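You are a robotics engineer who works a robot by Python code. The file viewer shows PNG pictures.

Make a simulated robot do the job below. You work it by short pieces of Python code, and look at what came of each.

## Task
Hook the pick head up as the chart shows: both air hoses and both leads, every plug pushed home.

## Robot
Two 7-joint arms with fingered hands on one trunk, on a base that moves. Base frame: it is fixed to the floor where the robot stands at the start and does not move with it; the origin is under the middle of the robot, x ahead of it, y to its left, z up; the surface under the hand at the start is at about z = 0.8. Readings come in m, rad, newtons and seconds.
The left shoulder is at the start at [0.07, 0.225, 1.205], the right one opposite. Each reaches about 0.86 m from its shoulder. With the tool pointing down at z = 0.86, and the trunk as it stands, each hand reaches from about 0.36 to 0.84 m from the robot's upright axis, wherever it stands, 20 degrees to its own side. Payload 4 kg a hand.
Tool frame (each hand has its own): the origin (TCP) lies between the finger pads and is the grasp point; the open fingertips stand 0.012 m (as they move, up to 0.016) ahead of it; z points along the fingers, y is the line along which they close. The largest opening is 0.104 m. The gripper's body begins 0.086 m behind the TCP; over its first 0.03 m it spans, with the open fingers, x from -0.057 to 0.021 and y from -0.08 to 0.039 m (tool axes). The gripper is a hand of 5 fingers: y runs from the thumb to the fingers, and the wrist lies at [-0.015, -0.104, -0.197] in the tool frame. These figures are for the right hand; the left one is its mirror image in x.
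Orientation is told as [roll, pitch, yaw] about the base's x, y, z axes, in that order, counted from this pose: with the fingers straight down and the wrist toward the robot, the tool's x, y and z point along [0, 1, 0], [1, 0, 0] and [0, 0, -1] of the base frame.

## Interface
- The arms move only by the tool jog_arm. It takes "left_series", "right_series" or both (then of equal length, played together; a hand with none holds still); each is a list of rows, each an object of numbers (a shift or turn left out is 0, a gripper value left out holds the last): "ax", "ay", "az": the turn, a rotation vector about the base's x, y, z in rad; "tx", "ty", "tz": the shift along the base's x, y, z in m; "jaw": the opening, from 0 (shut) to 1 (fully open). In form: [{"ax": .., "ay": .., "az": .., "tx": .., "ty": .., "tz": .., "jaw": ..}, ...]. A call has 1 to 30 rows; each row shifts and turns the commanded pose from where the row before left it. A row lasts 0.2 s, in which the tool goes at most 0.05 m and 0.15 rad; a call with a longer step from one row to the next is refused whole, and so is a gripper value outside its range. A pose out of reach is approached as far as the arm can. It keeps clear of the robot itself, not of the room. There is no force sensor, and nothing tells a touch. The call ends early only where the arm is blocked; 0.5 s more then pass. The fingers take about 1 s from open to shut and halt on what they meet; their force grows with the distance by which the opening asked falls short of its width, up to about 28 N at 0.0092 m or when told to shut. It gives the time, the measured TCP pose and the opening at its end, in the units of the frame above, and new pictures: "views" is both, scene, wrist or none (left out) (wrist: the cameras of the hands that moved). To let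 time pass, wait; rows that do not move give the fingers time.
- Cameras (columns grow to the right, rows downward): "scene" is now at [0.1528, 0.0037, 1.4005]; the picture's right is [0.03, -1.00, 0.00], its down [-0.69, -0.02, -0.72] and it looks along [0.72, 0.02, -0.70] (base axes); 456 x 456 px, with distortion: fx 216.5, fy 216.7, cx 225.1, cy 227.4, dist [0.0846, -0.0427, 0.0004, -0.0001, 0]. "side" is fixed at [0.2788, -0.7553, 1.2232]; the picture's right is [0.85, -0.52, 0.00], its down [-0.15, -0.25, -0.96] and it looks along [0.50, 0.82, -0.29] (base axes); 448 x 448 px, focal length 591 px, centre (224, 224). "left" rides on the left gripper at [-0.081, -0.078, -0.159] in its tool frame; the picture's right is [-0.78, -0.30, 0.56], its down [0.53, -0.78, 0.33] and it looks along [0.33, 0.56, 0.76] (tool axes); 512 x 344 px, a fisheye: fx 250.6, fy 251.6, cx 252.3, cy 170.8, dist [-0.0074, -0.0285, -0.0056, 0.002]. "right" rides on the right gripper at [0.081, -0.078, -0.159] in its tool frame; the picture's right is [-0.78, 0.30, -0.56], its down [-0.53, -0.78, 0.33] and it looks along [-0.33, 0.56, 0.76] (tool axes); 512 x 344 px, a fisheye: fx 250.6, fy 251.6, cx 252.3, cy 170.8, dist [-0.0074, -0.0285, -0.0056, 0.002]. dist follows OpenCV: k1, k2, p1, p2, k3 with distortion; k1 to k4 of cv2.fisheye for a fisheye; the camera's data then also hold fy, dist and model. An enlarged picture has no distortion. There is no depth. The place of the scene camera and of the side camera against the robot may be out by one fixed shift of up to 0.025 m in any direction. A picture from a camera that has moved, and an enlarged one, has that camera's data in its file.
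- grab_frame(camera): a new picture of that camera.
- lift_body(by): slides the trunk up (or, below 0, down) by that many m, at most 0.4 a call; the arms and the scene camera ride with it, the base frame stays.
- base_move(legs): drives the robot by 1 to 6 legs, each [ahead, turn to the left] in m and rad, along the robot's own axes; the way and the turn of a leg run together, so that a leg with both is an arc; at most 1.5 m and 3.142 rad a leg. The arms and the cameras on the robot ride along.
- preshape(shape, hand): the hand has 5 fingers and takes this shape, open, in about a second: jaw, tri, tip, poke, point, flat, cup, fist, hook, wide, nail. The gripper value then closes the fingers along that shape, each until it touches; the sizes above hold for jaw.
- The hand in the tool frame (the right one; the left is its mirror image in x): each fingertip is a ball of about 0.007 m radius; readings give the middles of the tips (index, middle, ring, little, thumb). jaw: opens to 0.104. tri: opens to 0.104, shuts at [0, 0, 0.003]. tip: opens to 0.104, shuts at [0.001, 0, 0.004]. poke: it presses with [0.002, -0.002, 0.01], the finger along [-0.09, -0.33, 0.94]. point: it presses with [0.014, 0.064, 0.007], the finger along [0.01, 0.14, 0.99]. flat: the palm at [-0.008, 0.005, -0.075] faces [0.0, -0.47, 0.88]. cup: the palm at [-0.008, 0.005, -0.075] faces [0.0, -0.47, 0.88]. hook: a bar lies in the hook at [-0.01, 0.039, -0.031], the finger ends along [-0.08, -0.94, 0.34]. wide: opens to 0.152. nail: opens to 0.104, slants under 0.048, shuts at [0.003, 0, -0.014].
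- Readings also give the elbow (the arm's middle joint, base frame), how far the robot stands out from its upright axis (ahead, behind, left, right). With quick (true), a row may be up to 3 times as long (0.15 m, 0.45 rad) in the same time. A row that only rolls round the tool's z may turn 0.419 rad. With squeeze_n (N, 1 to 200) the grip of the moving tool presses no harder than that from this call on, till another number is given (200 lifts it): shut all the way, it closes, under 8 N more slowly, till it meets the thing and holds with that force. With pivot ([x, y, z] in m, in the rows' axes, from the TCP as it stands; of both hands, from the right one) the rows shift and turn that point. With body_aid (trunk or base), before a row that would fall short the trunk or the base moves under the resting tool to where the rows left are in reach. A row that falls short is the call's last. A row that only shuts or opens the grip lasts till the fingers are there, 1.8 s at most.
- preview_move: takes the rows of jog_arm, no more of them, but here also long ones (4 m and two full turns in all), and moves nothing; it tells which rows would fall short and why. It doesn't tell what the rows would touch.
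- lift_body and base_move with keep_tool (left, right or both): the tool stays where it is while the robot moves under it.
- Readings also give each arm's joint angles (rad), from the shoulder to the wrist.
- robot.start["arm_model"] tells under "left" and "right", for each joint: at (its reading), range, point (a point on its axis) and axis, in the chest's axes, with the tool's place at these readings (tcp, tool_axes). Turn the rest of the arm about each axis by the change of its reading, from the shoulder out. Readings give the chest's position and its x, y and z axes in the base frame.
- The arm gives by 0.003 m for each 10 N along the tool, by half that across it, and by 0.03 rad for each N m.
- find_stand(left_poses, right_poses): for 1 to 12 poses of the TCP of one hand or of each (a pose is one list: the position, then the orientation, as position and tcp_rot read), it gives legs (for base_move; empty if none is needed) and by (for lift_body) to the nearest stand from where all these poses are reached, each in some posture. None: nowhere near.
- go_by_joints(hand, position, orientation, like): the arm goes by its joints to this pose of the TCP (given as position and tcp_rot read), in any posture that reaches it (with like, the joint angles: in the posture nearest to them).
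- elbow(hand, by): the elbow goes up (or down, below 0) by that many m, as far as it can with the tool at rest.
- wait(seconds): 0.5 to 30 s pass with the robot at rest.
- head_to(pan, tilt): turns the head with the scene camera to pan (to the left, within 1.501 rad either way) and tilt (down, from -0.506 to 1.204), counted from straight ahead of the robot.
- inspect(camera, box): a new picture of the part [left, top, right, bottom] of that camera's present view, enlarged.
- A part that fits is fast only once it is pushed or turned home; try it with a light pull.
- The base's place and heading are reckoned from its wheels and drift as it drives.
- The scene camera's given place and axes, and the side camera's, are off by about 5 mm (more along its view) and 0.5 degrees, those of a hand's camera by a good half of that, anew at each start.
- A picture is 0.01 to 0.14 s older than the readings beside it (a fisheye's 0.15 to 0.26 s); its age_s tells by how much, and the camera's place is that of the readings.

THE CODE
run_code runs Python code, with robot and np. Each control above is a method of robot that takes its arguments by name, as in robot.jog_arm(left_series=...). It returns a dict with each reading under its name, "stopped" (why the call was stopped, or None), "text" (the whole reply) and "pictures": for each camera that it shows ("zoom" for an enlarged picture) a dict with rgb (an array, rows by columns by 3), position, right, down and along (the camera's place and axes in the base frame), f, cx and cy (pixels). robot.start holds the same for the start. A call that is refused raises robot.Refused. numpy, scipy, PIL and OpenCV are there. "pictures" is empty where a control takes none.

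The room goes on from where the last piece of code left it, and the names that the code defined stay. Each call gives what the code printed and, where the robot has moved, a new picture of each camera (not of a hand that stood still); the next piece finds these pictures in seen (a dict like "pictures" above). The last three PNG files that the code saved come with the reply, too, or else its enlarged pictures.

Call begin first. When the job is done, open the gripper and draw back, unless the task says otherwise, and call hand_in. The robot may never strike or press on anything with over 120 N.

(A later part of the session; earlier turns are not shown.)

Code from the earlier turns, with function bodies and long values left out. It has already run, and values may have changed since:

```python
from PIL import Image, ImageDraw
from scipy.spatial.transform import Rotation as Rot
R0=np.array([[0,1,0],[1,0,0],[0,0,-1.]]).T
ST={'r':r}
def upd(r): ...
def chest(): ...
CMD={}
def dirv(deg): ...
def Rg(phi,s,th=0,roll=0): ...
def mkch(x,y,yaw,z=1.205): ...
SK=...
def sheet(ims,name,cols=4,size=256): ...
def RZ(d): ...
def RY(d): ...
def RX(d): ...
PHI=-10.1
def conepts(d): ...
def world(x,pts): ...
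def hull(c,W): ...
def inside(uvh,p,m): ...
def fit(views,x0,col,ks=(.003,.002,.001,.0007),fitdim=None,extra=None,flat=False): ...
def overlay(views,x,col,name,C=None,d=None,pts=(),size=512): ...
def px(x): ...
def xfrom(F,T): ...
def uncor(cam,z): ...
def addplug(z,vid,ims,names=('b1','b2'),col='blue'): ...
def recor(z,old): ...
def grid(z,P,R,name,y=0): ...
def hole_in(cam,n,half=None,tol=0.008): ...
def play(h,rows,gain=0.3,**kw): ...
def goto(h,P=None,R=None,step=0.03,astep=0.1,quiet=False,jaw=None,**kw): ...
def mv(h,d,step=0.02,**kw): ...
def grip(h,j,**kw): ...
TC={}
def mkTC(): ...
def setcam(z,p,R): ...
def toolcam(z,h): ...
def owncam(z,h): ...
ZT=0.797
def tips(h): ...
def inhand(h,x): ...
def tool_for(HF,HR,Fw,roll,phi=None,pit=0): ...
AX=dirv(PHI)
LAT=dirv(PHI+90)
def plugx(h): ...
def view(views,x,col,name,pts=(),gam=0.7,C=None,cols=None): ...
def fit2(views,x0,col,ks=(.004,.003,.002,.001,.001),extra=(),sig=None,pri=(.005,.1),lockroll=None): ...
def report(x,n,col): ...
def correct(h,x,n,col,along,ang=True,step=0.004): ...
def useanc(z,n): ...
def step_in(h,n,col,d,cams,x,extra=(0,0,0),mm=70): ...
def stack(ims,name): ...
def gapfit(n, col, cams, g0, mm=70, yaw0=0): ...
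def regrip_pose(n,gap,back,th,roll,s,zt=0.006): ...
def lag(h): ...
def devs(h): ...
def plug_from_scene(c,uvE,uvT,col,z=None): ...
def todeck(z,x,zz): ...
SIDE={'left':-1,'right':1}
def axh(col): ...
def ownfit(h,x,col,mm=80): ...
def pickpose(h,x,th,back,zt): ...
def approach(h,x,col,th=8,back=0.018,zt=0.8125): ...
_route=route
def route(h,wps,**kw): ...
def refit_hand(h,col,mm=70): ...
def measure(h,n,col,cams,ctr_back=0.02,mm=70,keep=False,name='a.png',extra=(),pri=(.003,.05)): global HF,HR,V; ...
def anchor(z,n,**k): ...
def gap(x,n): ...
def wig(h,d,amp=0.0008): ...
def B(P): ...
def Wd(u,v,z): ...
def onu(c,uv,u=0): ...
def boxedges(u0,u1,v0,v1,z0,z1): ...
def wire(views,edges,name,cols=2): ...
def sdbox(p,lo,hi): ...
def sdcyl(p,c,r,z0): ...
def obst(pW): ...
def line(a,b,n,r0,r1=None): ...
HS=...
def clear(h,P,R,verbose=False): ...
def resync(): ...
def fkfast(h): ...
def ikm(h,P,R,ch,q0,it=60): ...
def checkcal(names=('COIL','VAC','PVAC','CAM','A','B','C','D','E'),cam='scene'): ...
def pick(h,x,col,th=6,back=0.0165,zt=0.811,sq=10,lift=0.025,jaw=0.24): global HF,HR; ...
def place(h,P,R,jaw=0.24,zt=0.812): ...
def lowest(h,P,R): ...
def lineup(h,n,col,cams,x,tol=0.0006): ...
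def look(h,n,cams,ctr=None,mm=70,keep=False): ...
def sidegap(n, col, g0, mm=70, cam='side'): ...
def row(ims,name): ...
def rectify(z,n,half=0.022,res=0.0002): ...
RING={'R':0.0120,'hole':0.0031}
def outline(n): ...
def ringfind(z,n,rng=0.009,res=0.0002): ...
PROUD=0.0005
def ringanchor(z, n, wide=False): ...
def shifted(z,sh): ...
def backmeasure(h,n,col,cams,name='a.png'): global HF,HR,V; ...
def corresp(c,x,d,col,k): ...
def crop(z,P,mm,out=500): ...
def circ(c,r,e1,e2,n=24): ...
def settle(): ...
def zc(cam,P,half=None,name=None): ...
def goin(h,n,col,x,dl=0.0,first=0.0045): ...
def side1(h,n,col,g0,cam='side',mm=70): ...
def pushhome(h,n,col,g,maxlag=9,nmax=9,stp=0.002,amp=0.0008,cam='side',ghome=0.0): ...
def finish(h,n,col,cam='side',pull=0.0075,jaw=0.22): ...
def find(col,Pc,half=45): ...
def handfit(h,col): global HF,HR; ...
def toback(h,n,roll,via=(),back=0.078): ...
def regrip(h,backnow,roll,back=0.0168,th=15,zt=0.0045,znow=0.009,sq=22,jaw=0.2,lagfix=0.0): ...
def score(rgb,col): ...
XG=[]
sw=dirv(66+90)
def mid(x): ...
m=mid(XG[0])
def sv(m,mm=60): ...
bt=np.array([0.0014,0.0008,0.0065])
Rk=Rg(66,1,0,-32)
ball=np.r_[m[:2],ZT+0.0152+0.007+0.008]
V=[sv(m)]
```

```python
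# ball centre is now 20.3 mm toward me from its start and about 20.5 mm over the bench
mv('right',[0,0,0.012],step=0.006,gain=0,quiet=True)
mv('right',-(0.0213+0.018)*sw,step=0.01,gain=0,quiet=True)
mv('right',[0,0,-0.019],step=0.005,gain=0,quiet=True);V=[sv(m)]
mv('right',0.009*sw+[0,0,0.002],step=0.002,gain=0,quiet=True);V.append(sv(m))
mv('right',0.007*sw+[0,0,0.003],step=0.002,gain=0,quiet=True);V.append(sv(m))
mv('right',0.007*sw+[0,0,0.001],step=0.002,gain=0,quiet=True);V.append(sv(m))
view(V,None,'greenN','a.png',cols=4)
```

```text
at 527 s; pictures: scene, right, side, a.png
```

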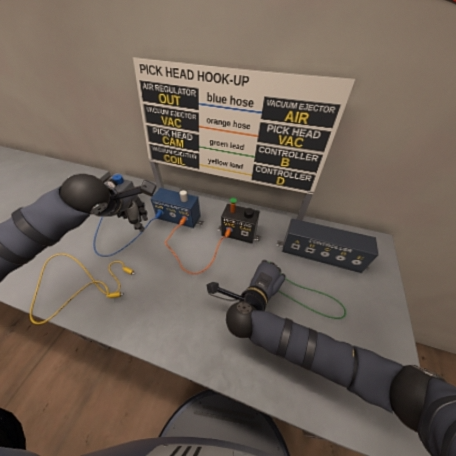

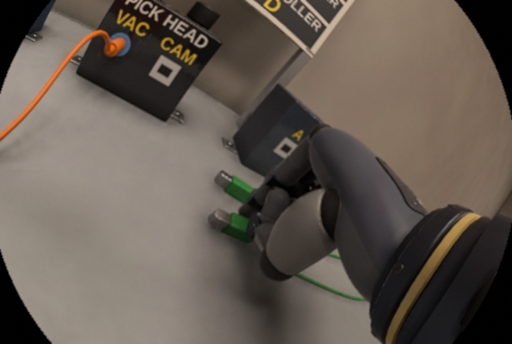

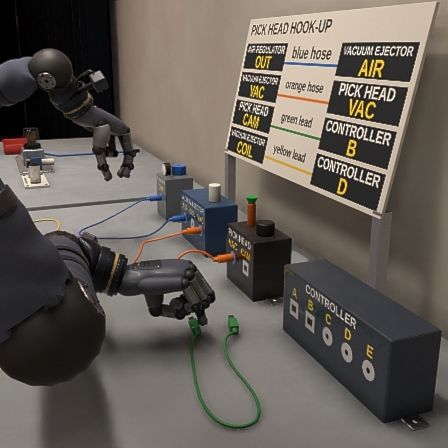

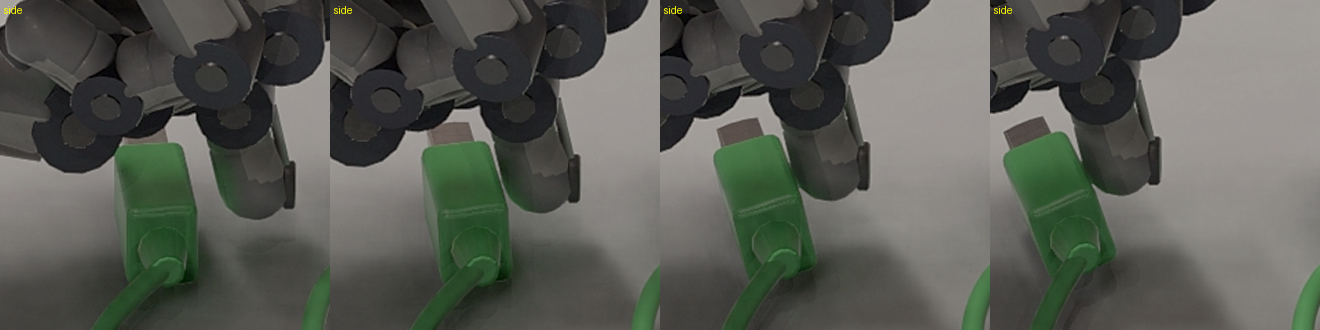

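```python
mv('right',0.007*sw+[0,0,0.003],step=0.003,gain=0,quiet=True);V=[sv(m+0.015*sw)]
mv('right',0.008*sw+[0,0,0.002],step=0.003,gain=0,quiet=True);V.append(sv(m+0.022*sw))
view(V,None,'greenN','a.png',cols=4)
```

```text
at 529 s; pictures: scene, right, side, a.png
```

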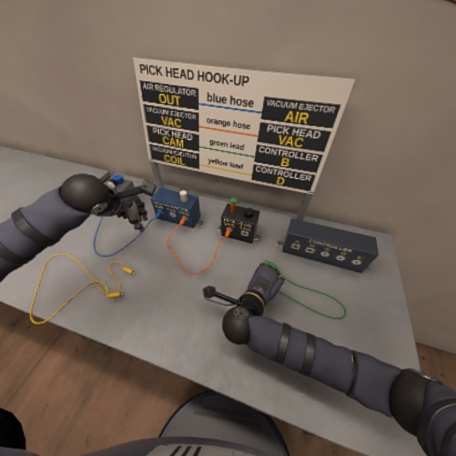

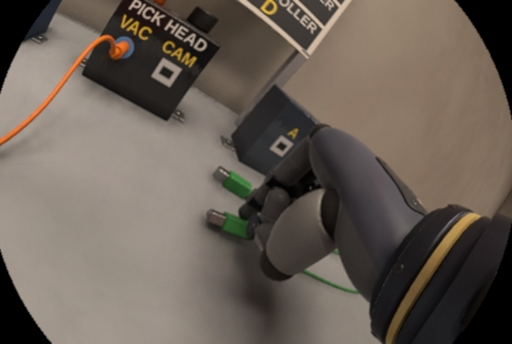

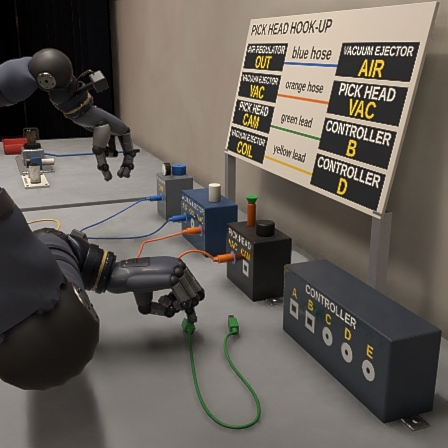

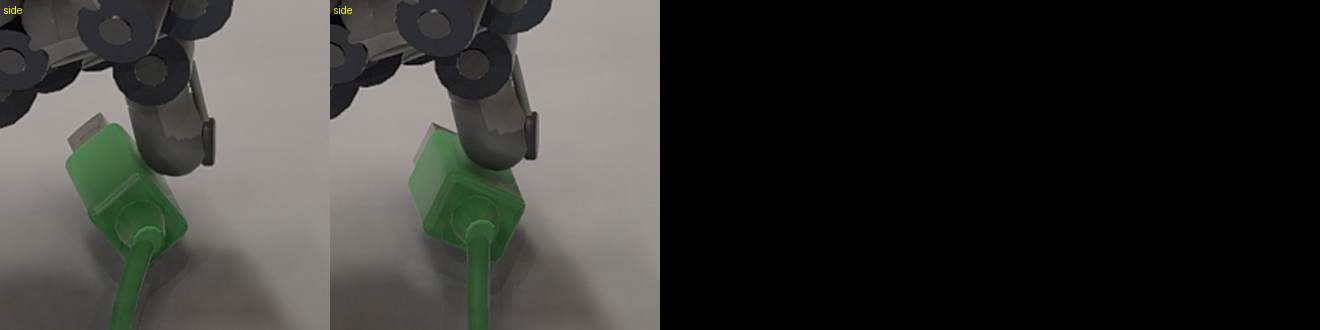

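```python
mv('right',0.006*sw+[0,0,-0.0035],step=0.002,gain=0,quiet=True);V=[sv(m+0.026*sw)]
mv('right',[0,0,0.004],step=0.001,gain=0,quiet=True);V.append(sv(m+0.026*sw))
mv('right',[0,0,0.02],step=0.005,gain=0,quiet=True);upd(robot.wait(seconds=2));V.append(sv(m+0.026*sw));V.append(sv(mid(XG[1])))
view(V,None,'greenN','a.png',cols=4)
```

```text
at 537 s; pictures: scene, right, side, a.png
```

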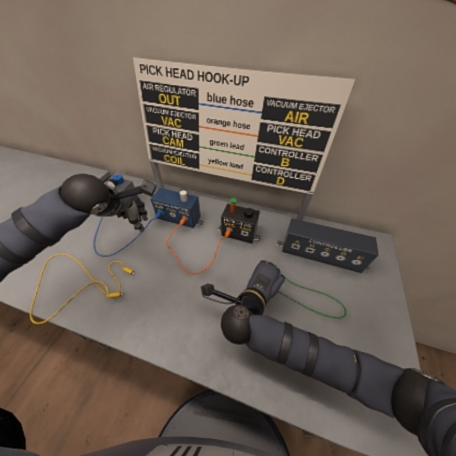

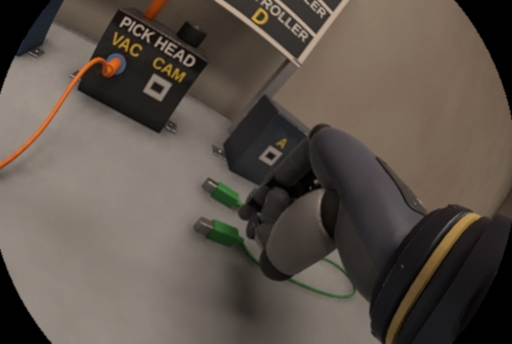

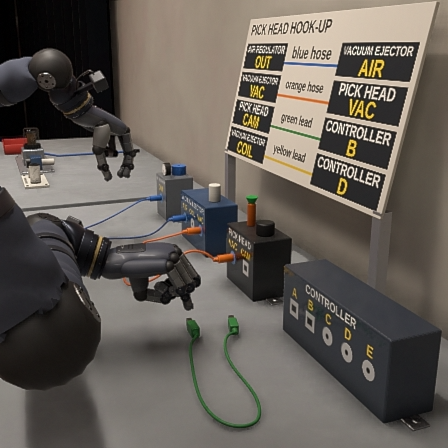

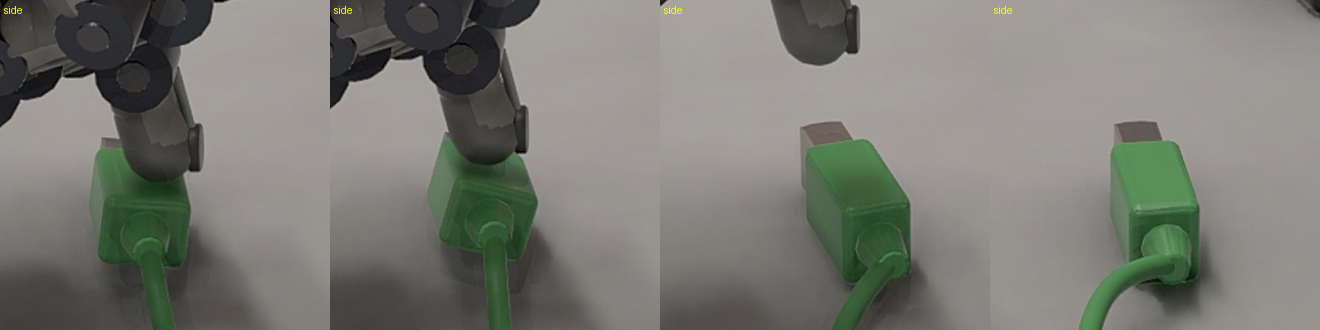

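```python
rng=np.random.default_rng(0)
def best_ik(h,P,R,ch,n=10):
    out=[]
    for k in range(n):
        q0=np.array([rng.uniform(0,1.3),rng.uniform(0,1.2),rng.uniform(-1.5,0.5),rng.uniform(1,2),rng.uniform(-2.5,2.5),rng.uniform(-1.6,1.6),rng.uniform(-2.6,2.6)])
        q,e,m_,el=ikm(h,P,R,ch,q0,60)
        if e<0.002 and all(np.abs(q-o[1]).max()>0.5 for o in out): out.append((round(m_,2),q,el))
    return sorted(out,key=lambda o:-o[0])
for n in('CAM','B'):
    for th in(8,20):
        R=Rg(PHI,1,th,85);P=SK[n]-0.02*AX-0.009*R[:,2];clear('right',P,R,True)
        for z in(1.26,1.15):
            for o in best_ik('right',P,R,mkch(0.172,0,0,z))[:3]: print(n,th,z,o[0],o[1].round(2),o[2].round(2))
print(lowest('right',P,R))
```

```text
{'ph': (0.002, 22), 'ct': (0.017, 3), 'knob': (0.04, 16)}
CAM 8 1.26 0.73 [ 1.09  0.46 -1.72  1.18  2.11 -0.42  2.05] [ 0.51 -0.35  1.12]
CAM 8 1.26 0.73 [ 0.86  0.45 -1.28  1.18 -1.48  0.64 -0.95] [ 0.48 -0.35  1.06]
CAM 8 1.26 0.73 [ 1.16  0.45 -1.84  1.18 -0.86  0.37 -1.18] [ 0.52 -0.35  1.13]
CAM 8 1.15 0.86 [ 1.29  0.58 -1.7   1.45 -1.27  0.5  -0.69] [ 0.52 -0.39  1.07]
CAM 8 1.15 0.82 [ 0.73  0.42 -0.8   1.45 -1.88  1.05 -0.69] [ 0.46 -0.35  0.93]
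CAM 8 1.15 0.65 [ 0.6   0.25 -0.51  1.46  1.07 -1.25  2.35] [ 0.44 -0.3   0.89]
{'ph': (0.003, 22), 'ct': (0.02, 30), 'knob': (0.041, 17)}
CAM 20 1.26 0.88 [ 0.81  0.48 -1.3   1.35 -1.94  0.5  -0.38] [ 0.46 -0.36  1.06]
CAM 20 1.26 0.51 [ 0.38  0.11 -0.41  1.35  0.81 -1.    2.3 ] [ 0.38 -0.25  0.96]
CAM 20 1.26 0.47 [ 1.29  0.43 -2.1   1.35 -2.1   0.06  0.35] [ 0.53 -0.35  1.16]
CAM 20 1.15 0.66 [ 0.59  0.36 -0.69  1.61 -2.21  1.05 -0.41] [ 0.43 -0.33  0.9 ]
CAM 20 1.15 0.47 [ 0.45  0.13 -0.39  1.61  0.76 -1.26  2.53] [ 0.4  -0.26  0.86]
CAM 20 1.15 0.44 [ 1.55  0.51 -2.13  1.61 -2.    0.18  0.41] [ 0.54 -0.37  1.13]
{'ct': (0.001, 22)}
B 8 1.26 0.8 [ 0.46  0.7  -0.6   1.25  1.66 -1.06  1.79] [ 0.37 -0.43  1.04]
B 8 1.26 0.8 [ 0.41  0.63 -0.44  1.25 -1.6   1.15 -1.35] [ 0.37 -0.41  1.02]
B 8 1.26 0.62 [ 0.86  0.89 -1.37  1.25  2.24 -0.73  1.63] [ 0.41 -0.47  1.12]
B 8 1.15 1.0 [ 0.74  0.98 -0.94  1.52 -1.26  0.95 -1.12] [ 0.38 -0.49  1.01]
B 8 1.15 0.91 [ 0.82  1.01 -1.07  1.52  1.96 -0.9   1.99] [ 0.39 -0.5   1.03]
B 8 1.15 0.75 [ 1.34  1.05 -1.81  1.52 -0.74  0.67 -1.38] [ 0.42 -0.5   1.1 ]
{'ct': (0.003, 22)}
B 20 1.26 0.99 [ 0.32  0.73 -0.54  1.44 -1.64  0.86 -1.08] [ 0.34 -0.44  1.03]
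B 20 1.26 0.64 [ 0.21  0.24  0.14  1.44  0.99 -1.37  1.88] [ 0.33 -0.31  0.95]
B 20 1.26 0.64 [ 0.91  0.97 -1.55  1.44  2.23 -0.4   1.83] [ 0.4  -0.49  1.14]
B 20 1.15 0.82 [ 0.64  1.04 -0.9   1.7  -1.47  0.75 -0.8 ] [ 0.36 -0.5   1.01]
B 20 1.15 0.71 [ 1.34  1.11 -1.84  1.7   2.15 -0.41  2.13] [ 0.4  -0.51  1.11]
B 20 1.15 0.61 [ 0.27  0.48 -0.02  1.7   1.16 -1.4   2.23] [ 0.34 -0.38  0.87]
0.004226136704333694
at 537 s; pictures: none, as the robot has not moved
```

```python
route('right',[([0.66,-0.13,0.90],Rg(66,1,6))])
upd(robot.preshape(shape='tri',hand='right'));grip('right',0.24)
ROLL={'left':0,'right':-8}
def pickpose(h,x,th,back,zt):
    ph=np.degrees(x[3]);R=Rg(ph,SIDE[h],th,ROLL[h]);G=x[:3]-back*dirv(ph)-0.008*R[:,2]
    return np.r_[G[:2],zt],R
xg=XG[1].copy();xg[2]=ZT+0.0076
P,R=pickpose('right',xg,6,0.0165,0.85);route('right',[(P,R)])
xg=approach('right',xg,'greenN',6,0.0165,0.8165)
x1,z=ownfit('right',xg,'greenN');print(*devs('right')[:2])
view([z,crop(zc('side',mid(xg)),mid(xg),80)],[x1,None],'greenN','a.png',pts=tips('right'))
```

```text
right P [0.6608, -0.1302, 0.9017] rpy [  5.9   0.2 -24.4] w 0.0002 q [0.532, 0.525, -0.927, 2.053, 0.131, -1.709, 1.403] elb [0.4015, -0.3767, 1.0152]
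width 0.0266 [[0.0091, 0.0201, 0.0041], [-0.0092, 0.0187, 0.004]] [-0.0001, -0.0207, 0.0034]
right P [0.7158, -0.0939, 0.8487] rpy [  5.9  -7.8 -24.4] w 0.0266 q [0.552, 0.377, -1.037, 1.756, -0.101, -1.517, 1.457] elb [0.4129, -0.331, 1.001]
own F [ 0.7241 -0.0794  0.8046] yaw 65.9 pitch 0.0 roll 0.0 43
own F [ 0.7233 -0.0797  0.8046] yaw 66.1 pitch 0.0 roll 0.0 42
right P [0.7147, -0.0949, 0.8161] rpy [  5.9  -7.9 -23.9] w 0.0266 q [0.525, 0.375, -1.065, 1.677, -0.133, -1.426, 1.496] elb [0.4073, -0.3314, 0.9943]
own F [ 0.7235 -0.0806  0.8046] yaw 65.9 pitch 0.0 roll 0.0 49
lag ax 0.7 lat -0.3 z 0.2 rot [1. 1. 3.]
at 547 s; pictures: scene, right, side, a.png
```

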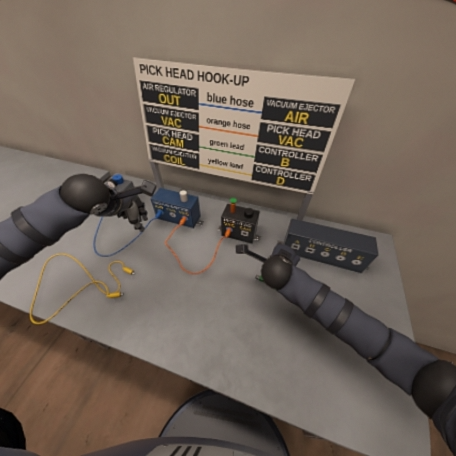

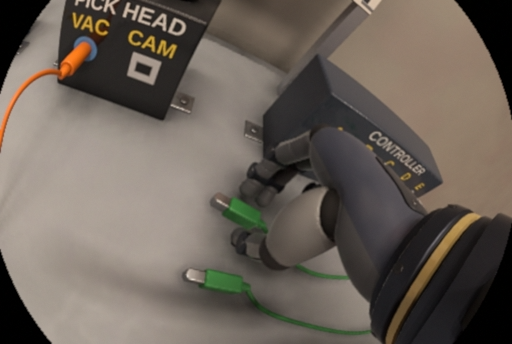

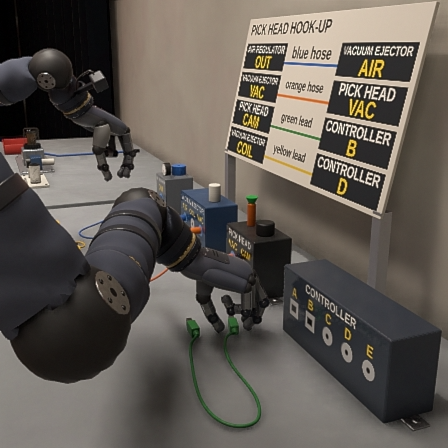

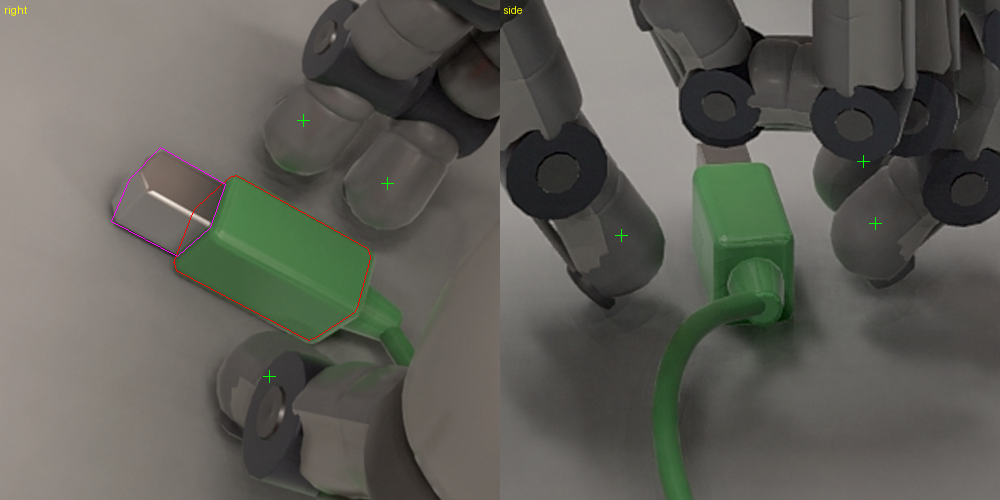

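```python
P,R=pickpose('right',x1,6,0.017,0.8142);goto('right',P,R,step=0.003,gain=0,quiet=True)
grip('right',0.0,squeeze_n=12);print(*devs('right')[:2])
HF,HR=inhand('right',x1)
mv('right',[0,0,0.03],step=0.007,gain=0,quiet=True)
x0=plugx('right')
V=[crop(owncam(zc('right',x0[:3]),'right'),x0[:3],70),crop(zc('side',mid(x0)),mid(x0),100)]
for v in V: v['anch']=False
x,VV,C,sh=fit2(V,x0,'greenN',ks=(.003,.002,.001),pri=(.002,.1),sig=[0.0005,0.002]);print(px(x),sh*1e3)
HF,HR=inhand('right',x);print(HF,HR)
view(VV,x,'greenN','a.png',C=C)
```

```text
width 0.0087 [[0.0091, 0.011, 0.0034], [-0.0079, 0.0094, 0.0038]] [0.0011, -0.0134, 0.0037]
lag ax -0.1 lat 0.3 z -0.4 rot [1. 1. 5.]
F [ 0.7223 -0.0794  0.837 ] yaw 62.2 pitch 1.3 roll 0.1 [[ 0.0252 -0.0626]
 [-0.4663  0.8587]]
[ 0.0176 -0.0015  0.0089] [[ 0.9936  0.0797  0.08  ]
 [ 0.068  -0.9878  0.14  ]
 [ 0.0902 -0.1337 -0.9869]]
at 551 s; pictures: scene, right, side, a.png
```

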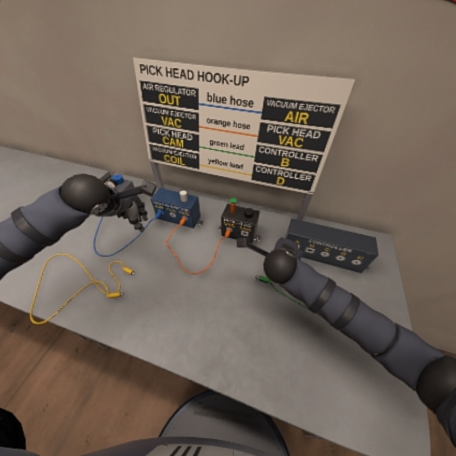

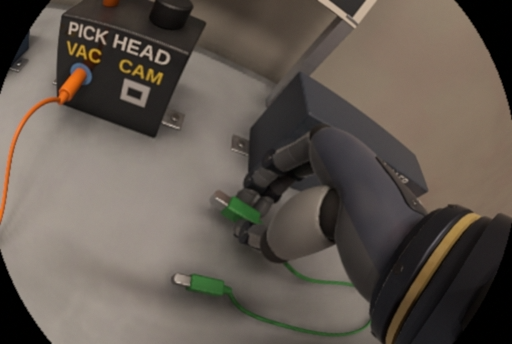

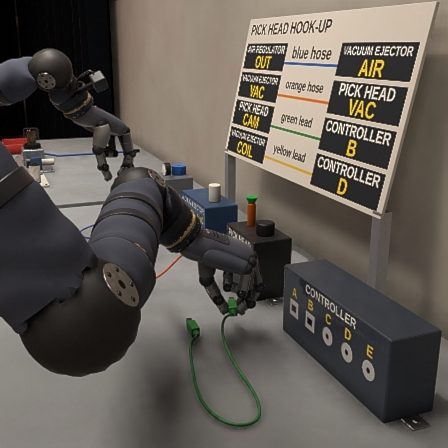

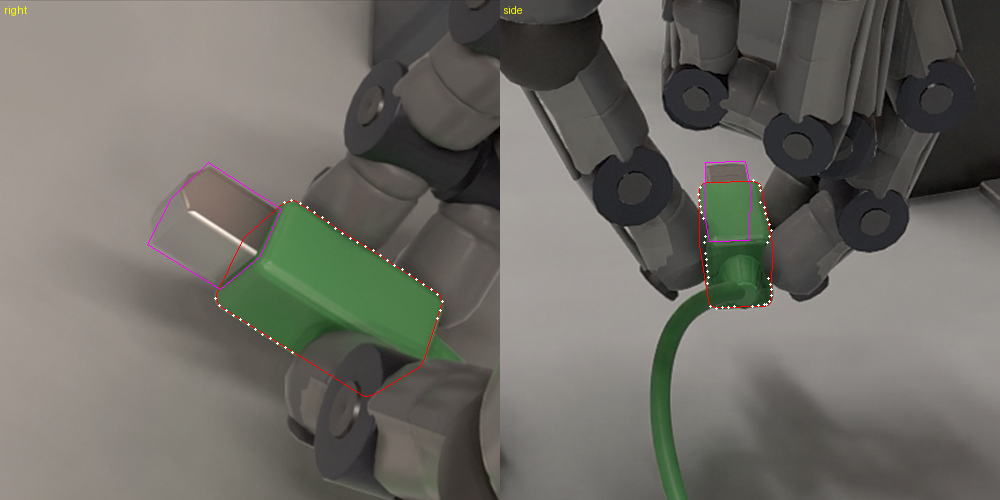

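```python
import inspect as _ins
print(ST['r']['text'])
ims=[]
for cam in ['scene','side','right','left']:
    z=robot.grab_frame(camera=cam)['pictures'][cam];ims.append(Image.fromarray(z['rgb']))
W=Image.new('RGB',(1024,456+344));W.paste(ims[0],(0,0));W.paste(ims[1],(512,0));W.paste(ims[2],(512,456));W.paste(ims[3],(0,456));W.save('a.png')
```

```text
time_s: 551.1
left_position: [0.699, 0.301, 0.9709]
left_tcp_rot: [-0.106, -0.003, 0.351]
left_grip_width: 0.024
left_shape: tri
left_fingertips: [[-0.0075, 0.0191, 0.0041], [0.0088, 0.0177, 0.0039], [0.025, -0.0082, -0.0545], [0.0364, -0.0077, -0.0623], [-0.0005, -0.0201, 0.0035]]
left_joint angles: [0.496, 0.96, -0.555, 2.053, 0.581, -1.428, 1.089]
left_elbow: [0.3495, 0.4867, 1.0932]
right_position: [0.7148, -0.0963, 0.8441]
right_tcp_rot: [0.105, -0.138, -0.415]
right_grip_width: 0.0088
right_shape: tri
right_fingertips: [[0.0091, 0.011, 0.0034], [-0.0079, 0.0094, 0.0038], [-0.0249, -0.0039, -0.066], [-0.0367, -0.0057, -0.0707], [0.0011, -0.0134, 0.0037]]
right_joint angles: [0.552, 0.391, -1.051, 1.749, -0.096, -1.492, 1.47]
right_elbow: [0.4127, -0.3385, 0.9994]
trunk travel left (down, up): [-0.756, 0.184]
robot x, y, heading: [0.1725, -0.0018, -0.001]
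stands out: [0.583, 0.27, 0.571, 0.408]
chest position: [0.1731, -0.0013, 1.2621]
chest axes: [[1.0, -0.0011, -0.0001], [0.0011, 1.0, -0.0001], [0.0001, 0.0001, 1.0]]
head pan, tilt: [0.148, 0.848]
at 551 s; pictures: a.png
```

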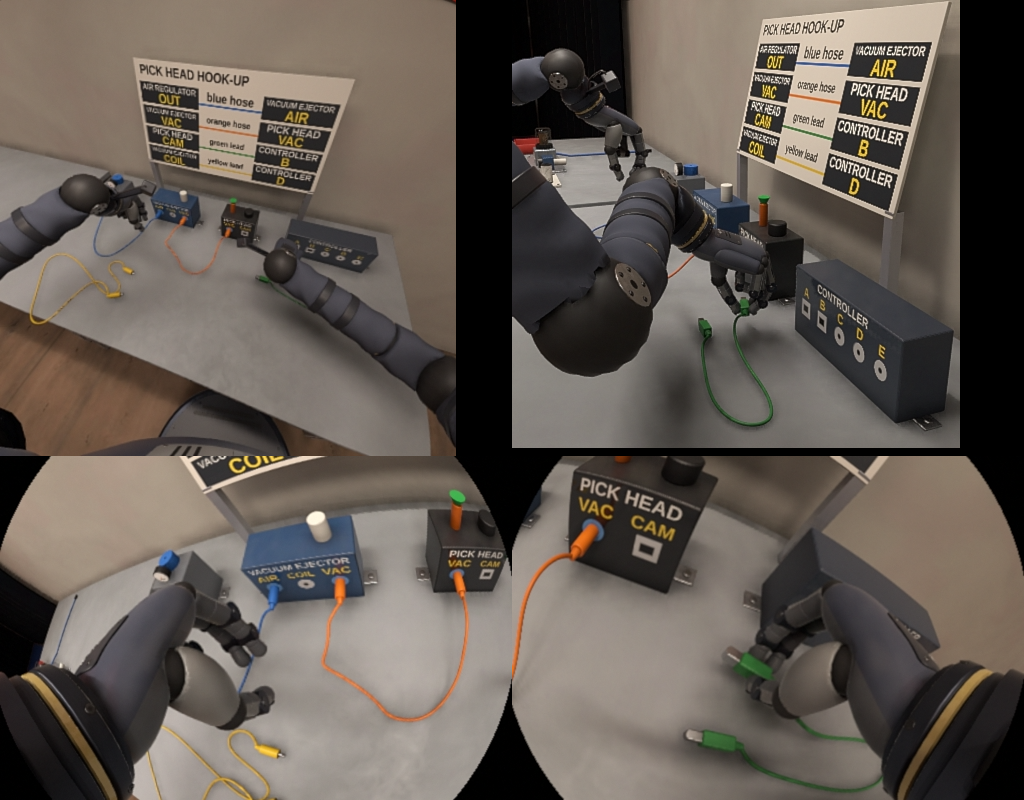

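```python
h='right'
x0=plugx(h);print(px(x0))
ims=[]
for cam,P,mm in [('right',x0[:3],60),('right',SK['CAM'],40),('side',SK['B'],40),('side',SK['A'],40),('side',x0[:3],60),('right',np.array([0.66,-0.05,0.805]),70)]:
    z=zc(cam,P)
    if cam=='right': z=owncam(z,h)
    c=crop(z,P,mm);ims.append(Image.fromarray(c['rgb']).point(lambda v:255*(v/255)**0.7))
sheet(ims,'a.png',3,400)
```

```text
F [ 0.7223 -0.0794  0.837 ] yaw 62.2 pitch 1.3 roll 0.1
at 551 s; pictures: a.png
```

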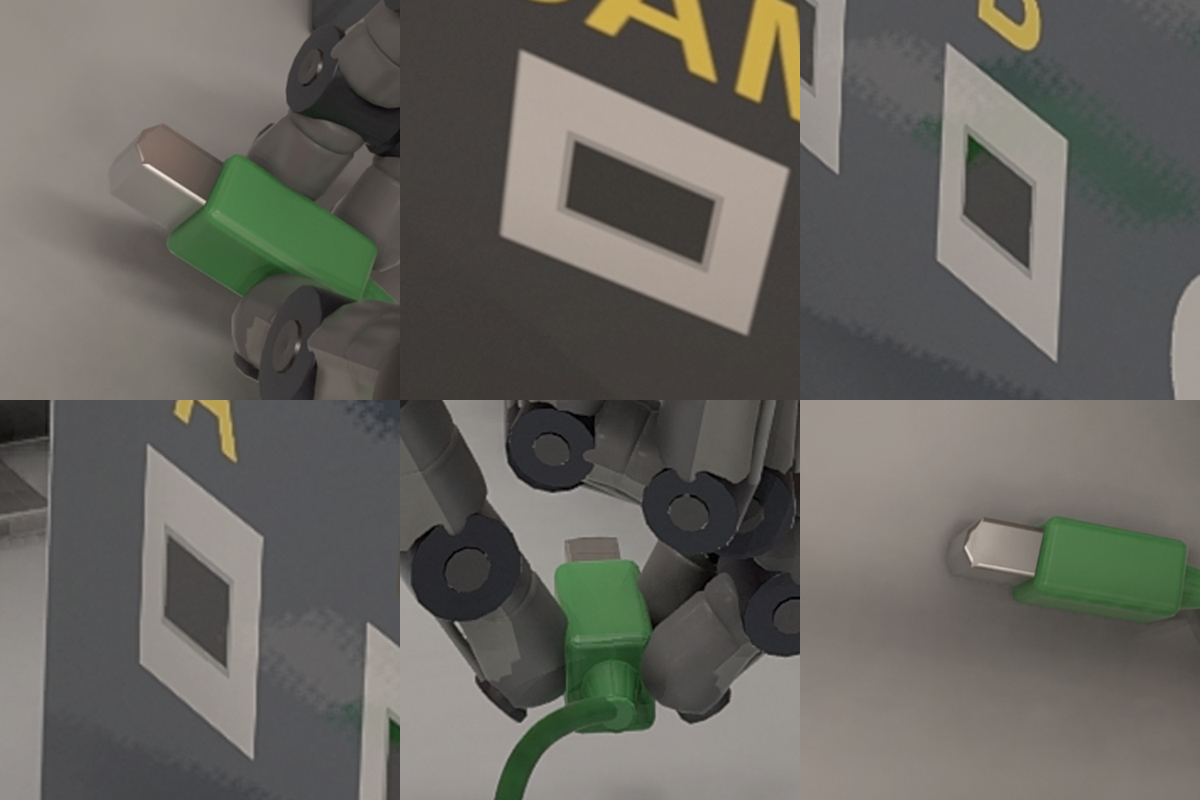

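```python
h='right'
HRN=HR.copy();HFN=HF.copy()
HRG=HRN@RX(-90)
for g in [0.078,0.02,0.005,0.0]:
    P,R=tool_for(HF,HRG,SK['B']-g*AX,0)
    print(g,P.round(4),np.round(R,2).tolist(),'low %.4f'%lowest(h,P,R));clear(h,P,R,True)
print(HS.round(3))
P,R=tool_for(HF,HRG,SK['B']-0.078*AX,0)
print(Rot.from_matrix(R@Rg(PHI,1,6,82).T).as_rotvec()*57.3)
```

```text
0.078 [ 0.6717 -0.1948  0.8455] [[0.96, 0.04, 0.26], [-0.25, -0.15, 0.96], [0.08, -0.99, -0.13]] low 0.0045
{'ct': (0.038, 30)}
0.02 [ 0.7288 -0.2049  0.8455] [[0.96, 0.04, 0.26], [-0.25, -0.15, 0.96], [0.08, -0.99, -0.13]] low 0.0045
{'ct': (0.017, 22)}
0.005 [ 0.7436 -0.2076  0.8455] [[0.96, 0.04, 0.26], [-0.25, -0.15, 0.96], [0.08, -0.99, -0.13]] low 0.0045
{'ct': (0.002, 22)}
0.0 [ 0.7485 -0.2084  0.8455] [[0.96, 0.04, 0.26], [-0.25, -0.15, 0.96], [0.08, -0.99, -0.13]] low 0.0045
{'ct': (-0.003, 22)}
[[-0.015 -0.104 -0.197  0.046]
 [-0.015 -0.085 -0.17   0.04 ]
 [-0.015 -0.068 -0.149  0.039]
 [-0.014 -0.052 -0.129  0.039]
 [-0.014 -0.035 -0.108  0.038]
 [ 0.004 -0.01  -0.095  0.021]
 [ 0.004  0.01  -0.085  0.021]
 [ 0.004  0.03  -0.075  0.021]
 [-0.038 -0.01  -0.095  0.021]
 [-0.039  0.005 -0.082  0.021]
 [-0.04   0.02  -0.07   0.021]
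 [ 0.008 -0.045 -0.085  0.018]
 [ 0.006 -0.042 -0.068  0.018]
 [ 0.004 -0.04  -0.05   0.018]
 [ 0.    -0.038 -0.04   0.011]
 [ 0.    -0.032 -0.026  0.011]
 [ 0.    -0.026 -0.011  0.011]
 [ 0.    -0.02   0.003  0.011]
 [ 0.01   0.04  -0.055  0.011]
 [ 0.01   0.035 -0.04   0.011]
 [ 0.009  0.03  -0.026  0.011]
 [ 0.008  0.025 -0.011  0.011]
 [ 0.008  0.02   0.003  0.011]
 [-0.01   0.04  -0.055  0.011]
 [-0.01   0.035 -0.04   0.011]
 [-0.01   0.03  -0.026  0.011]
 [-0.009  0.025 -0.011  0.011]
 [-0.009  0.02   0.003  0.011]
 [-0.03   0.015 -0.036  0.016]
 [-0.045  0.01  -0.042  0.015]
 [ 0.085 -0.085 -0.168  0.026]
 [ 0.02  -0.09  -0.17   0.014]
 [ 0.038 -0.089 -0.172  0.014]
 [ 0.057 -0.089 -0.173  0.014]
 [ 0.075 -0.088 -0.175  0.014]]
[-0.7525 -3.6711  1.3516]
at 551 s; pictures: none, as the robot has not moved
```

```python
h='right'
HR=HRG
Pb,Rb=tool_for(HF,HR,SK['B']-0.085*AX,0)
P0,R0_=CMD[h]
Pm,Rm=tool_for(HFN,HRN,SK['B']-0.085*AX+[0,0.03,0.05],0)
wps=[(P0+[-0.01,0,0.04],R0_),(Pm,Rm),(Pb+[0,0,0.05],Rb)]
print(_route(h,wps+[(Pb,Rb)],go=False))
route(h,wps,step=0.02,astep=0.08)
print(ST['r']['right_grip_width'],ST['r']['right_joint angles'],ST['r']['right_elbow'])
```

```text
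True
right P [0.663, -0.193, 0.8952] rpy [ 30.2  80.9 -74.9] w 0.0086 q [0.826, 1.133, -1.384, 1.731, 1.941, -0.586, 1.915] elb [0.3607, -0.5188, 1.1582]
0.0086 [0.826, 1.133, -1.384, 1.731, 1.941, -0.586, 1.915] [0.3607, -0.5188, 1.1582]
at 561 s; pictures: scene, right, side
```

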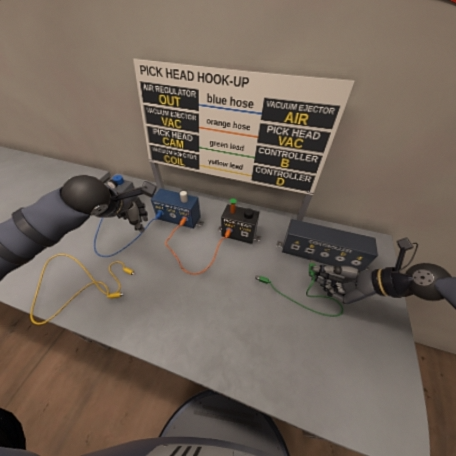

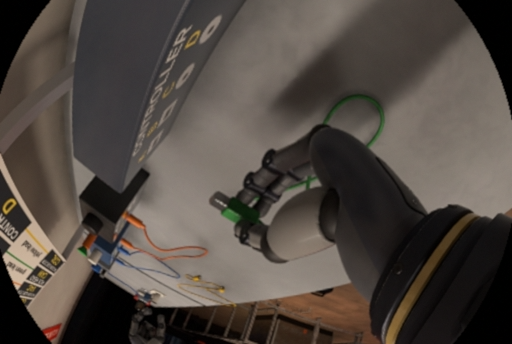

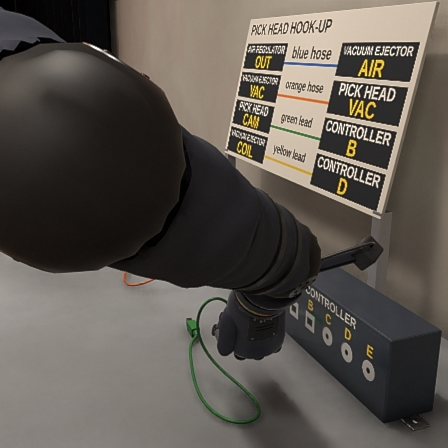

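```python
hl='left'
def campose(h,P,R):
    p,Rc=TC[h];return P+R@p,R@Rc
def viewinfo(h,P,R,T):
    p,Rc=campose(h,P,R);d=T-p;dist=np.linalg.norm(d);d/=dist
    ax=Rc[:,2] if abs(np.linalg.norm(Rc[:,2]-R@np.array([0.33*(1 if h=='left' else -1),0.56,0.76])))<0.1 else Rc[2]
    # occlusion by own hand
    S=HS.copy()
    if h=='left': S[:,0]*=-1
    W=P+S[:30,:3]@R.T-p;t=W@d;occ=(np.linalg.norm(W-t[:,None]*d,axis=1)-S[:30,3])[t>0].min()
    return dict(cam=p.round(3),dist=round(dist,3),off=round(np.degrees(np.arccos(d@ax)),1),dirB=np.round([d@AX,d@LAT,d[2]],2),occ=round(occ,3),clear=round(clear(h,P,R),3),low=round(lowest(h,P,R),3))
print(TC['left'])
for P,R in [([0.72,0.0,0.92],RZ(-25)@RY(-55)@R0),([0.70,-0.03,0.90],RZ(-45)@RY(-45)@R0),([0.68,-0.03,0.88],RZ(-60)@RY(-45)@R0),([0.66,-0.05,0.88],RZ(-45)@RY(-45)@R0),([0.66,-0.05,0.88],RZ(-30)@RY(-55)@R0)]:
    P=np.array(P);print(viewinfo(hl,P,R,SK['B']-0.01*AX))
    q,e,m,el=ikm(hl,P,R,chest(),ST['r']['left_joint angles']);print('   ',q.round(2),round(e,4),round(m,2),el.round(2))
```

```text
(array([-0.0805, -0.0784, -0.1594]), array([[-0.7758,  0.5351,  0.3343],
       [-0.2964, -0.7768,  0.5557],
       [ 0.557 ,  0.332 ,  0.7612]]))
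{'cam': array([0.527, 0.001, 0.947]), 'dist': np.float64(0.324), 'off': np.float64(40.2), 'dirB': array([ 0.81, -0.49, -0.31]), 'occ': np.float64(0.064), 'clear': np.float64(0.063), 'low': np.float64(0.094)}
    [ 0.18  0.38 -0.83  1.76 -1.22 -0.4   1.6 ] 0.0 0.76 [0.31 0.33 0.96]
{'cam': array([0.524, 0.032, 0.957]), 'dist': np.float64(0.349), 'off': np.float64(21.7), 'dirB': array([ 0.78, -0.54, -0.32]), 'occ': np.float64(0.055), 'clear': np.float64(0.073), 'low': np.float64(0.076)}
    [ 0.38  0.51 -0.98  1.74 -0.3  -0.17  0.91] 0.0 0.78 [0.36 0.37 0.99]
{'cam': array([0.526, 0.075, 0.937]), 'dist': np.float64(0.373), 'off': np.float64(11.2), 'dirB': array([ 0.74, -0.62, -0.24]), 'occ': np.float64(0.029), 'clear': np.float64(0.082), 'low': np.float64(0.056)}
    [ 0.58  0.62 -1.23  1.61  0.05  0.14  0.71] 0.0 0.9 [0.4  0.4  1.03]
{'cam': array([0.484, 0.012, 0.937]), 'dist': np.float64(0.359), 'off': np.float64(14.0), 'dirB': array([ 0.85, -0.45, -0.25]), 'occ': np.float64(0.039), 'clear': np.float64(0.111), 'low': np.float64(0.056)}
    [ 0.26  0.47 -0.97  1.77 -0.52 -0.19  1.01] 0.0 0.74 [0.33 0.36 0.98]
{'cam': array([ 0.468, -0.032,  0.907]), 'dist': np.float64(0.342), 'off': np.float64(22.8), 'dirB': array([ 0.92, -0.34, -0.18]), 'occ': np.float64(0.055), 'clear': np.float64(0.116), 'low': np.float64(0.054)}
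    [ 0.1   0.34 -0.94  1.71 -1.55 -0.42  1.84] 0.0 0.74 [0.29 0.32 0.95]
at 561 s; pictures: none, as the robot has not moved
```

```python
def obs_search(h,T,cands,q0):
    out=[];ch=chest()
    for P,R,tag in cands:
        v=viewinfo(h,P,R,T)
        if v['off']>42 or v['occ']<0.02 or v['clear']<0.03 or v['low']<0.06: continue
        q,e,m,el=ikm(h,P,R,ch,q0,50)
        if e>0.002 or m<0.3 or el[2]<0.92: continue
        out.append((tag,P,R,v,m,q,el))
    return out
cands=[]
for yaw in(-50,-65,-80):
    for pit in(-35,-50):
        for x_ in(0.70,0.74):
            for y_ in(-0.07,-0.02):
                for z_ in(0.89,0.92):
                    cands.append((np.array([x_,y_,z_]),RZ(yaw)@RY(pit)@R0,(yaw,pit)))
o=obs_search('left',SK['B']-0.01*AX,cands,ST['r']['left_joint angles'])
for t in sorted(o,key=lambda t:t[3]['dirB'][1])[:10]: print(t[0],t[1],t[3],round(t[4],2),t[5].round(2))
```

```text
(-80, -50) [ 0.74 -0.02  0.92] {'cam': array([0.631, 0.136, 0.962]), 'dist': np.float64(0.379), 'off': np.float64(16.6), 'dirB': array([ 0.49, -0.82, -0.3 ]), 'occ': np.float64(0.037), 'clear': np.float64(0.04), 'low': np.float64(0.095)} 0.7 [ 1.12  0.5  -1.79  1.15  0.34  0.78  0.82]
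(-80, -35) [ 0.74 -0.02  0.92] {'cam': array([0.634, 0.119, 1.006]), 'dist': np.float64(0.38), 'off': np.float64(11.2), 'dirB': array([ 0.47, -0.78, -0.42]), 'occ': np.float64(0.027), 'clear': np.float64(0.042), 'low': np.float64(0.098)} 0.54 [ 1.36  0.49 -2.02  1.28  0.33  0.55  0.96]
(-80, -50) [ 0.74 -0.07  0.92] {'cam': array([0.631, 0.086, 0.962]), 'dist': np.float64(0.335), 'off': np.float64(17.4), 'dirB': array([ 0.52, -0.78, -0.34]), 'occ': np.float64(0.029), 'clear': np.float64(0.043), 'low': np.float64(0.095)} 0.67 [ 1.1   0.4  -1.75  1.12  0.32  0.7   0.82]
(-80, -50) [ 0.7  -0.02  0.92] {'cam': array([0.591, 0.136, 0.962]), 'dist': np.float64(0.395), 'off': np.float64(13.7), 'dirB': array([ 0.57, -0.77, -0.29]), 'occ': np.float64(0.021), 'clear': np.float64(0.068), 'low': np.float64(0.095)} 0.83 [ 1.07  0.59 -1.74  1.34  0.31  0.67  0.77]
(-65, -50) [ 0.74 -0.02  0.92] {'cam': array([0.594, 0.102, 0.962]), 'dist': np.float64(0.365), 'off': np.float64(21.8), 'dirB': array([ 0.59, -0.74, -0.32]), 'occ': np.float64(0.05), 'clear': np.float64(0.044), 'low': np.float64(0.095)} 0.96 [ 0.87  0.6  -1.44  1.41  0.28  0.4   0.69]
(-80, -35) [ 0.74 -0.07  0.92] {'cam': array([0.634, 0.069, 1.006]), 'dist': np.float64(0.338), 'off': np.float64(11.6), 'dirB': array([ 0.5 , -0.73, -0.47]), 'occ': np.float64(0.022), 'clear': np.float64(0.05), 'low': np.float64(0.098)} 0.53 [ 1.36  0.37 -2.04  1.25  0.42  0.49  0.92]
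(-65, -35) [ 0.74 -0.02  0.92] {'cam': array([0.601, 0.087, 1.006]), 'dist': np.float64(0.365), 'off': np.float64(17.8), 'dirB': array([ 0.56, -0.7 , -0.43]), 'occ': np.float64(0.05), 'clear': np.float64(0.042), 'low': np.float64(0.098)} 0.66 [ 1.27  0.58 -1.9   1.51  0.84  0.21  0.45]
(-65, -50) [ 0.7  -0.02  0.89] {'cam': array([0.554, 0.102, 0.932]), 'dist': np.float64(0.376), 'off': np.float64(14.3), 'dirB': array([ 0.68, -0.7 , -0.23]), 'occ': np.float64(0.035), 'clear': np.float64(0.064), 'low': np.float64(0.065)} 1.01 [ 0.68  0.61 -1.3   1.47  0.11  0.37  0.72]
(-65, -50) [ 0.7  -0.02  0.92] {'cam': array([0.554, 0.102, 0.962]), 'dist': np.float64(0.384), 'off': np.float64(17.4), 'dirB': array([ 0.66, -0.69, -0.3 ]), 'occ': np.float64(0.041), 'clear': np.float64(0.077), 'low': np.float64(0.095)} 0.95 [ 0.74  0.66 -1.34  1.56  0.19  0.31  0.7 ]
(-65, -50) [ 0.74 -0.07  0.92] {'cam': array([0.594, 0.052, 0.962]), 'dist': np.float64(0.324), 'off': np.float64(20.7), 'dirB': array([ 0.64, -0.69, -0.36]), 'occ': np.float64(0.043), 'clear': np.float64(0.045), 'low': np.float64(0.095)} 0.88 [ 0.84  0.48 -1.38  1.37  0.2   0.31  0.73]
at 561 s; pictures: none, as the robot has not moved
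```

```python
Ro=RZ(-80)@RY(-50)@R0;Po=np.array([0.735,-0.05,0.92])
def pathclear(h,wps,n=8):
    P,R=CMD[h];m=9;lo=9
    for P1,R1 in wps:
        P1=np.array(P1,float);rv=Rot.from_matrix(R1@R.T).as_rotvec()
        for t in np.linspace(0,1,n):
            Pt=P+t*(P1-P);Rt=Rot.from_rotvec(t*rv).as_matrix()@R;m=min(m,clear(h,Pt,Rt));lo=min(lo,lowest(h,Pt,Rt))
        P,R=P1,R1
    print('path clear %.3f low %.3f'%(m,lo));return m,lo
wps=[(np.array([0.70,0.08,0.96]),Ro),(Po,Ro)]
m,lo=pathclear('left',wps)
assert m>0.025
route('left',wps)
Pb,Rb=tool_for(HF,HR,SK['B']-0.07*AX+[0,0,0.004],0)
route('right',[(Pb,Rb)],step=0.012)
print(devs('right'))
```

```text
path clear 0.043 low 0.095
left P [0.7335, -0.0499, 0.9194] rpy [ -0.1 -49.8 -79.9] w 0.024 q [0.586, 0.279, -0.703, 1.166, 2.114, -0.913, -1.606] elb [0.4317, 0.3007, 1.0053]
right P [0.6789, -0.1957, 0.8502] rpy [ 29.7  81.  -75.2] w 0.0091 q [0.775, 1.035, -1.379, 1.566, 2.023, -0.583, 1.763] elb [0.3738, -0.5028, 1.1302]
('lag ax 0.5 lat -0.2 z -0.5 rot', array([-2.,  2.,  0.]), 'chest', [0.1733, -0.0028, 1.2613])
at 568 s; pictures: scene, right, left, side
```

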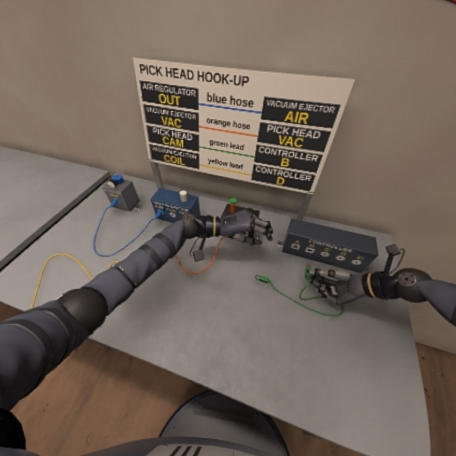

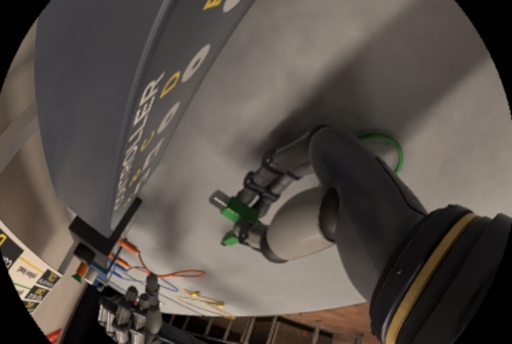

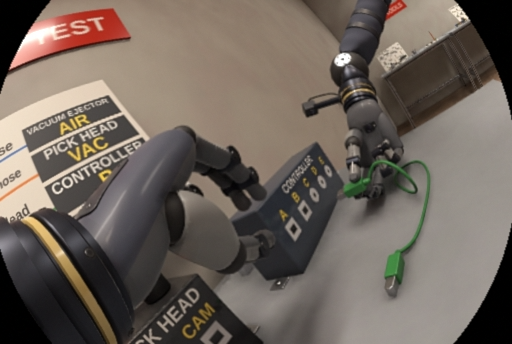

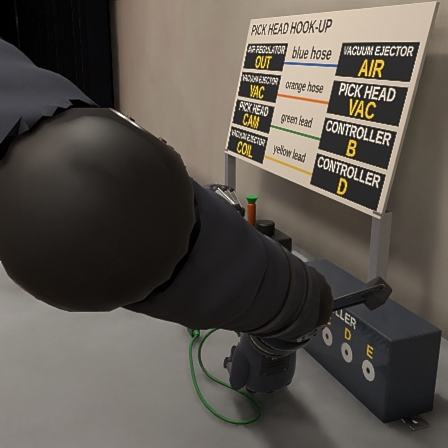

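```python
h='right'
print(RING,PROUD)
x=backmeasure(h,'B','green',['left','scene'])
```

```text
{'R': 0.0122, 'hole': 0.0031, 'w': 0.0242, 'h': 0.024} 0.0005
ring left B q 3.64 cam shift ax/lat/z mm [-0.3  0.4 -1.4]
ring scene B q 2.90 cam shift ax/lat/z mm [0.4 1.2 0.1]
tip rel socket mm: along -57.0 left -0.1 up 0.1 | yaw err 2.1 pitch -0.6 roll -6.1 | shoulder gap 69.0
HF [0.0185 0.0027 0.009 ] w 0.0091 n [43, 40] shifts [[-0.02, 0.0], [-0.0, 0.02]]
at 569 s; pictures: scene, side, a.png
```

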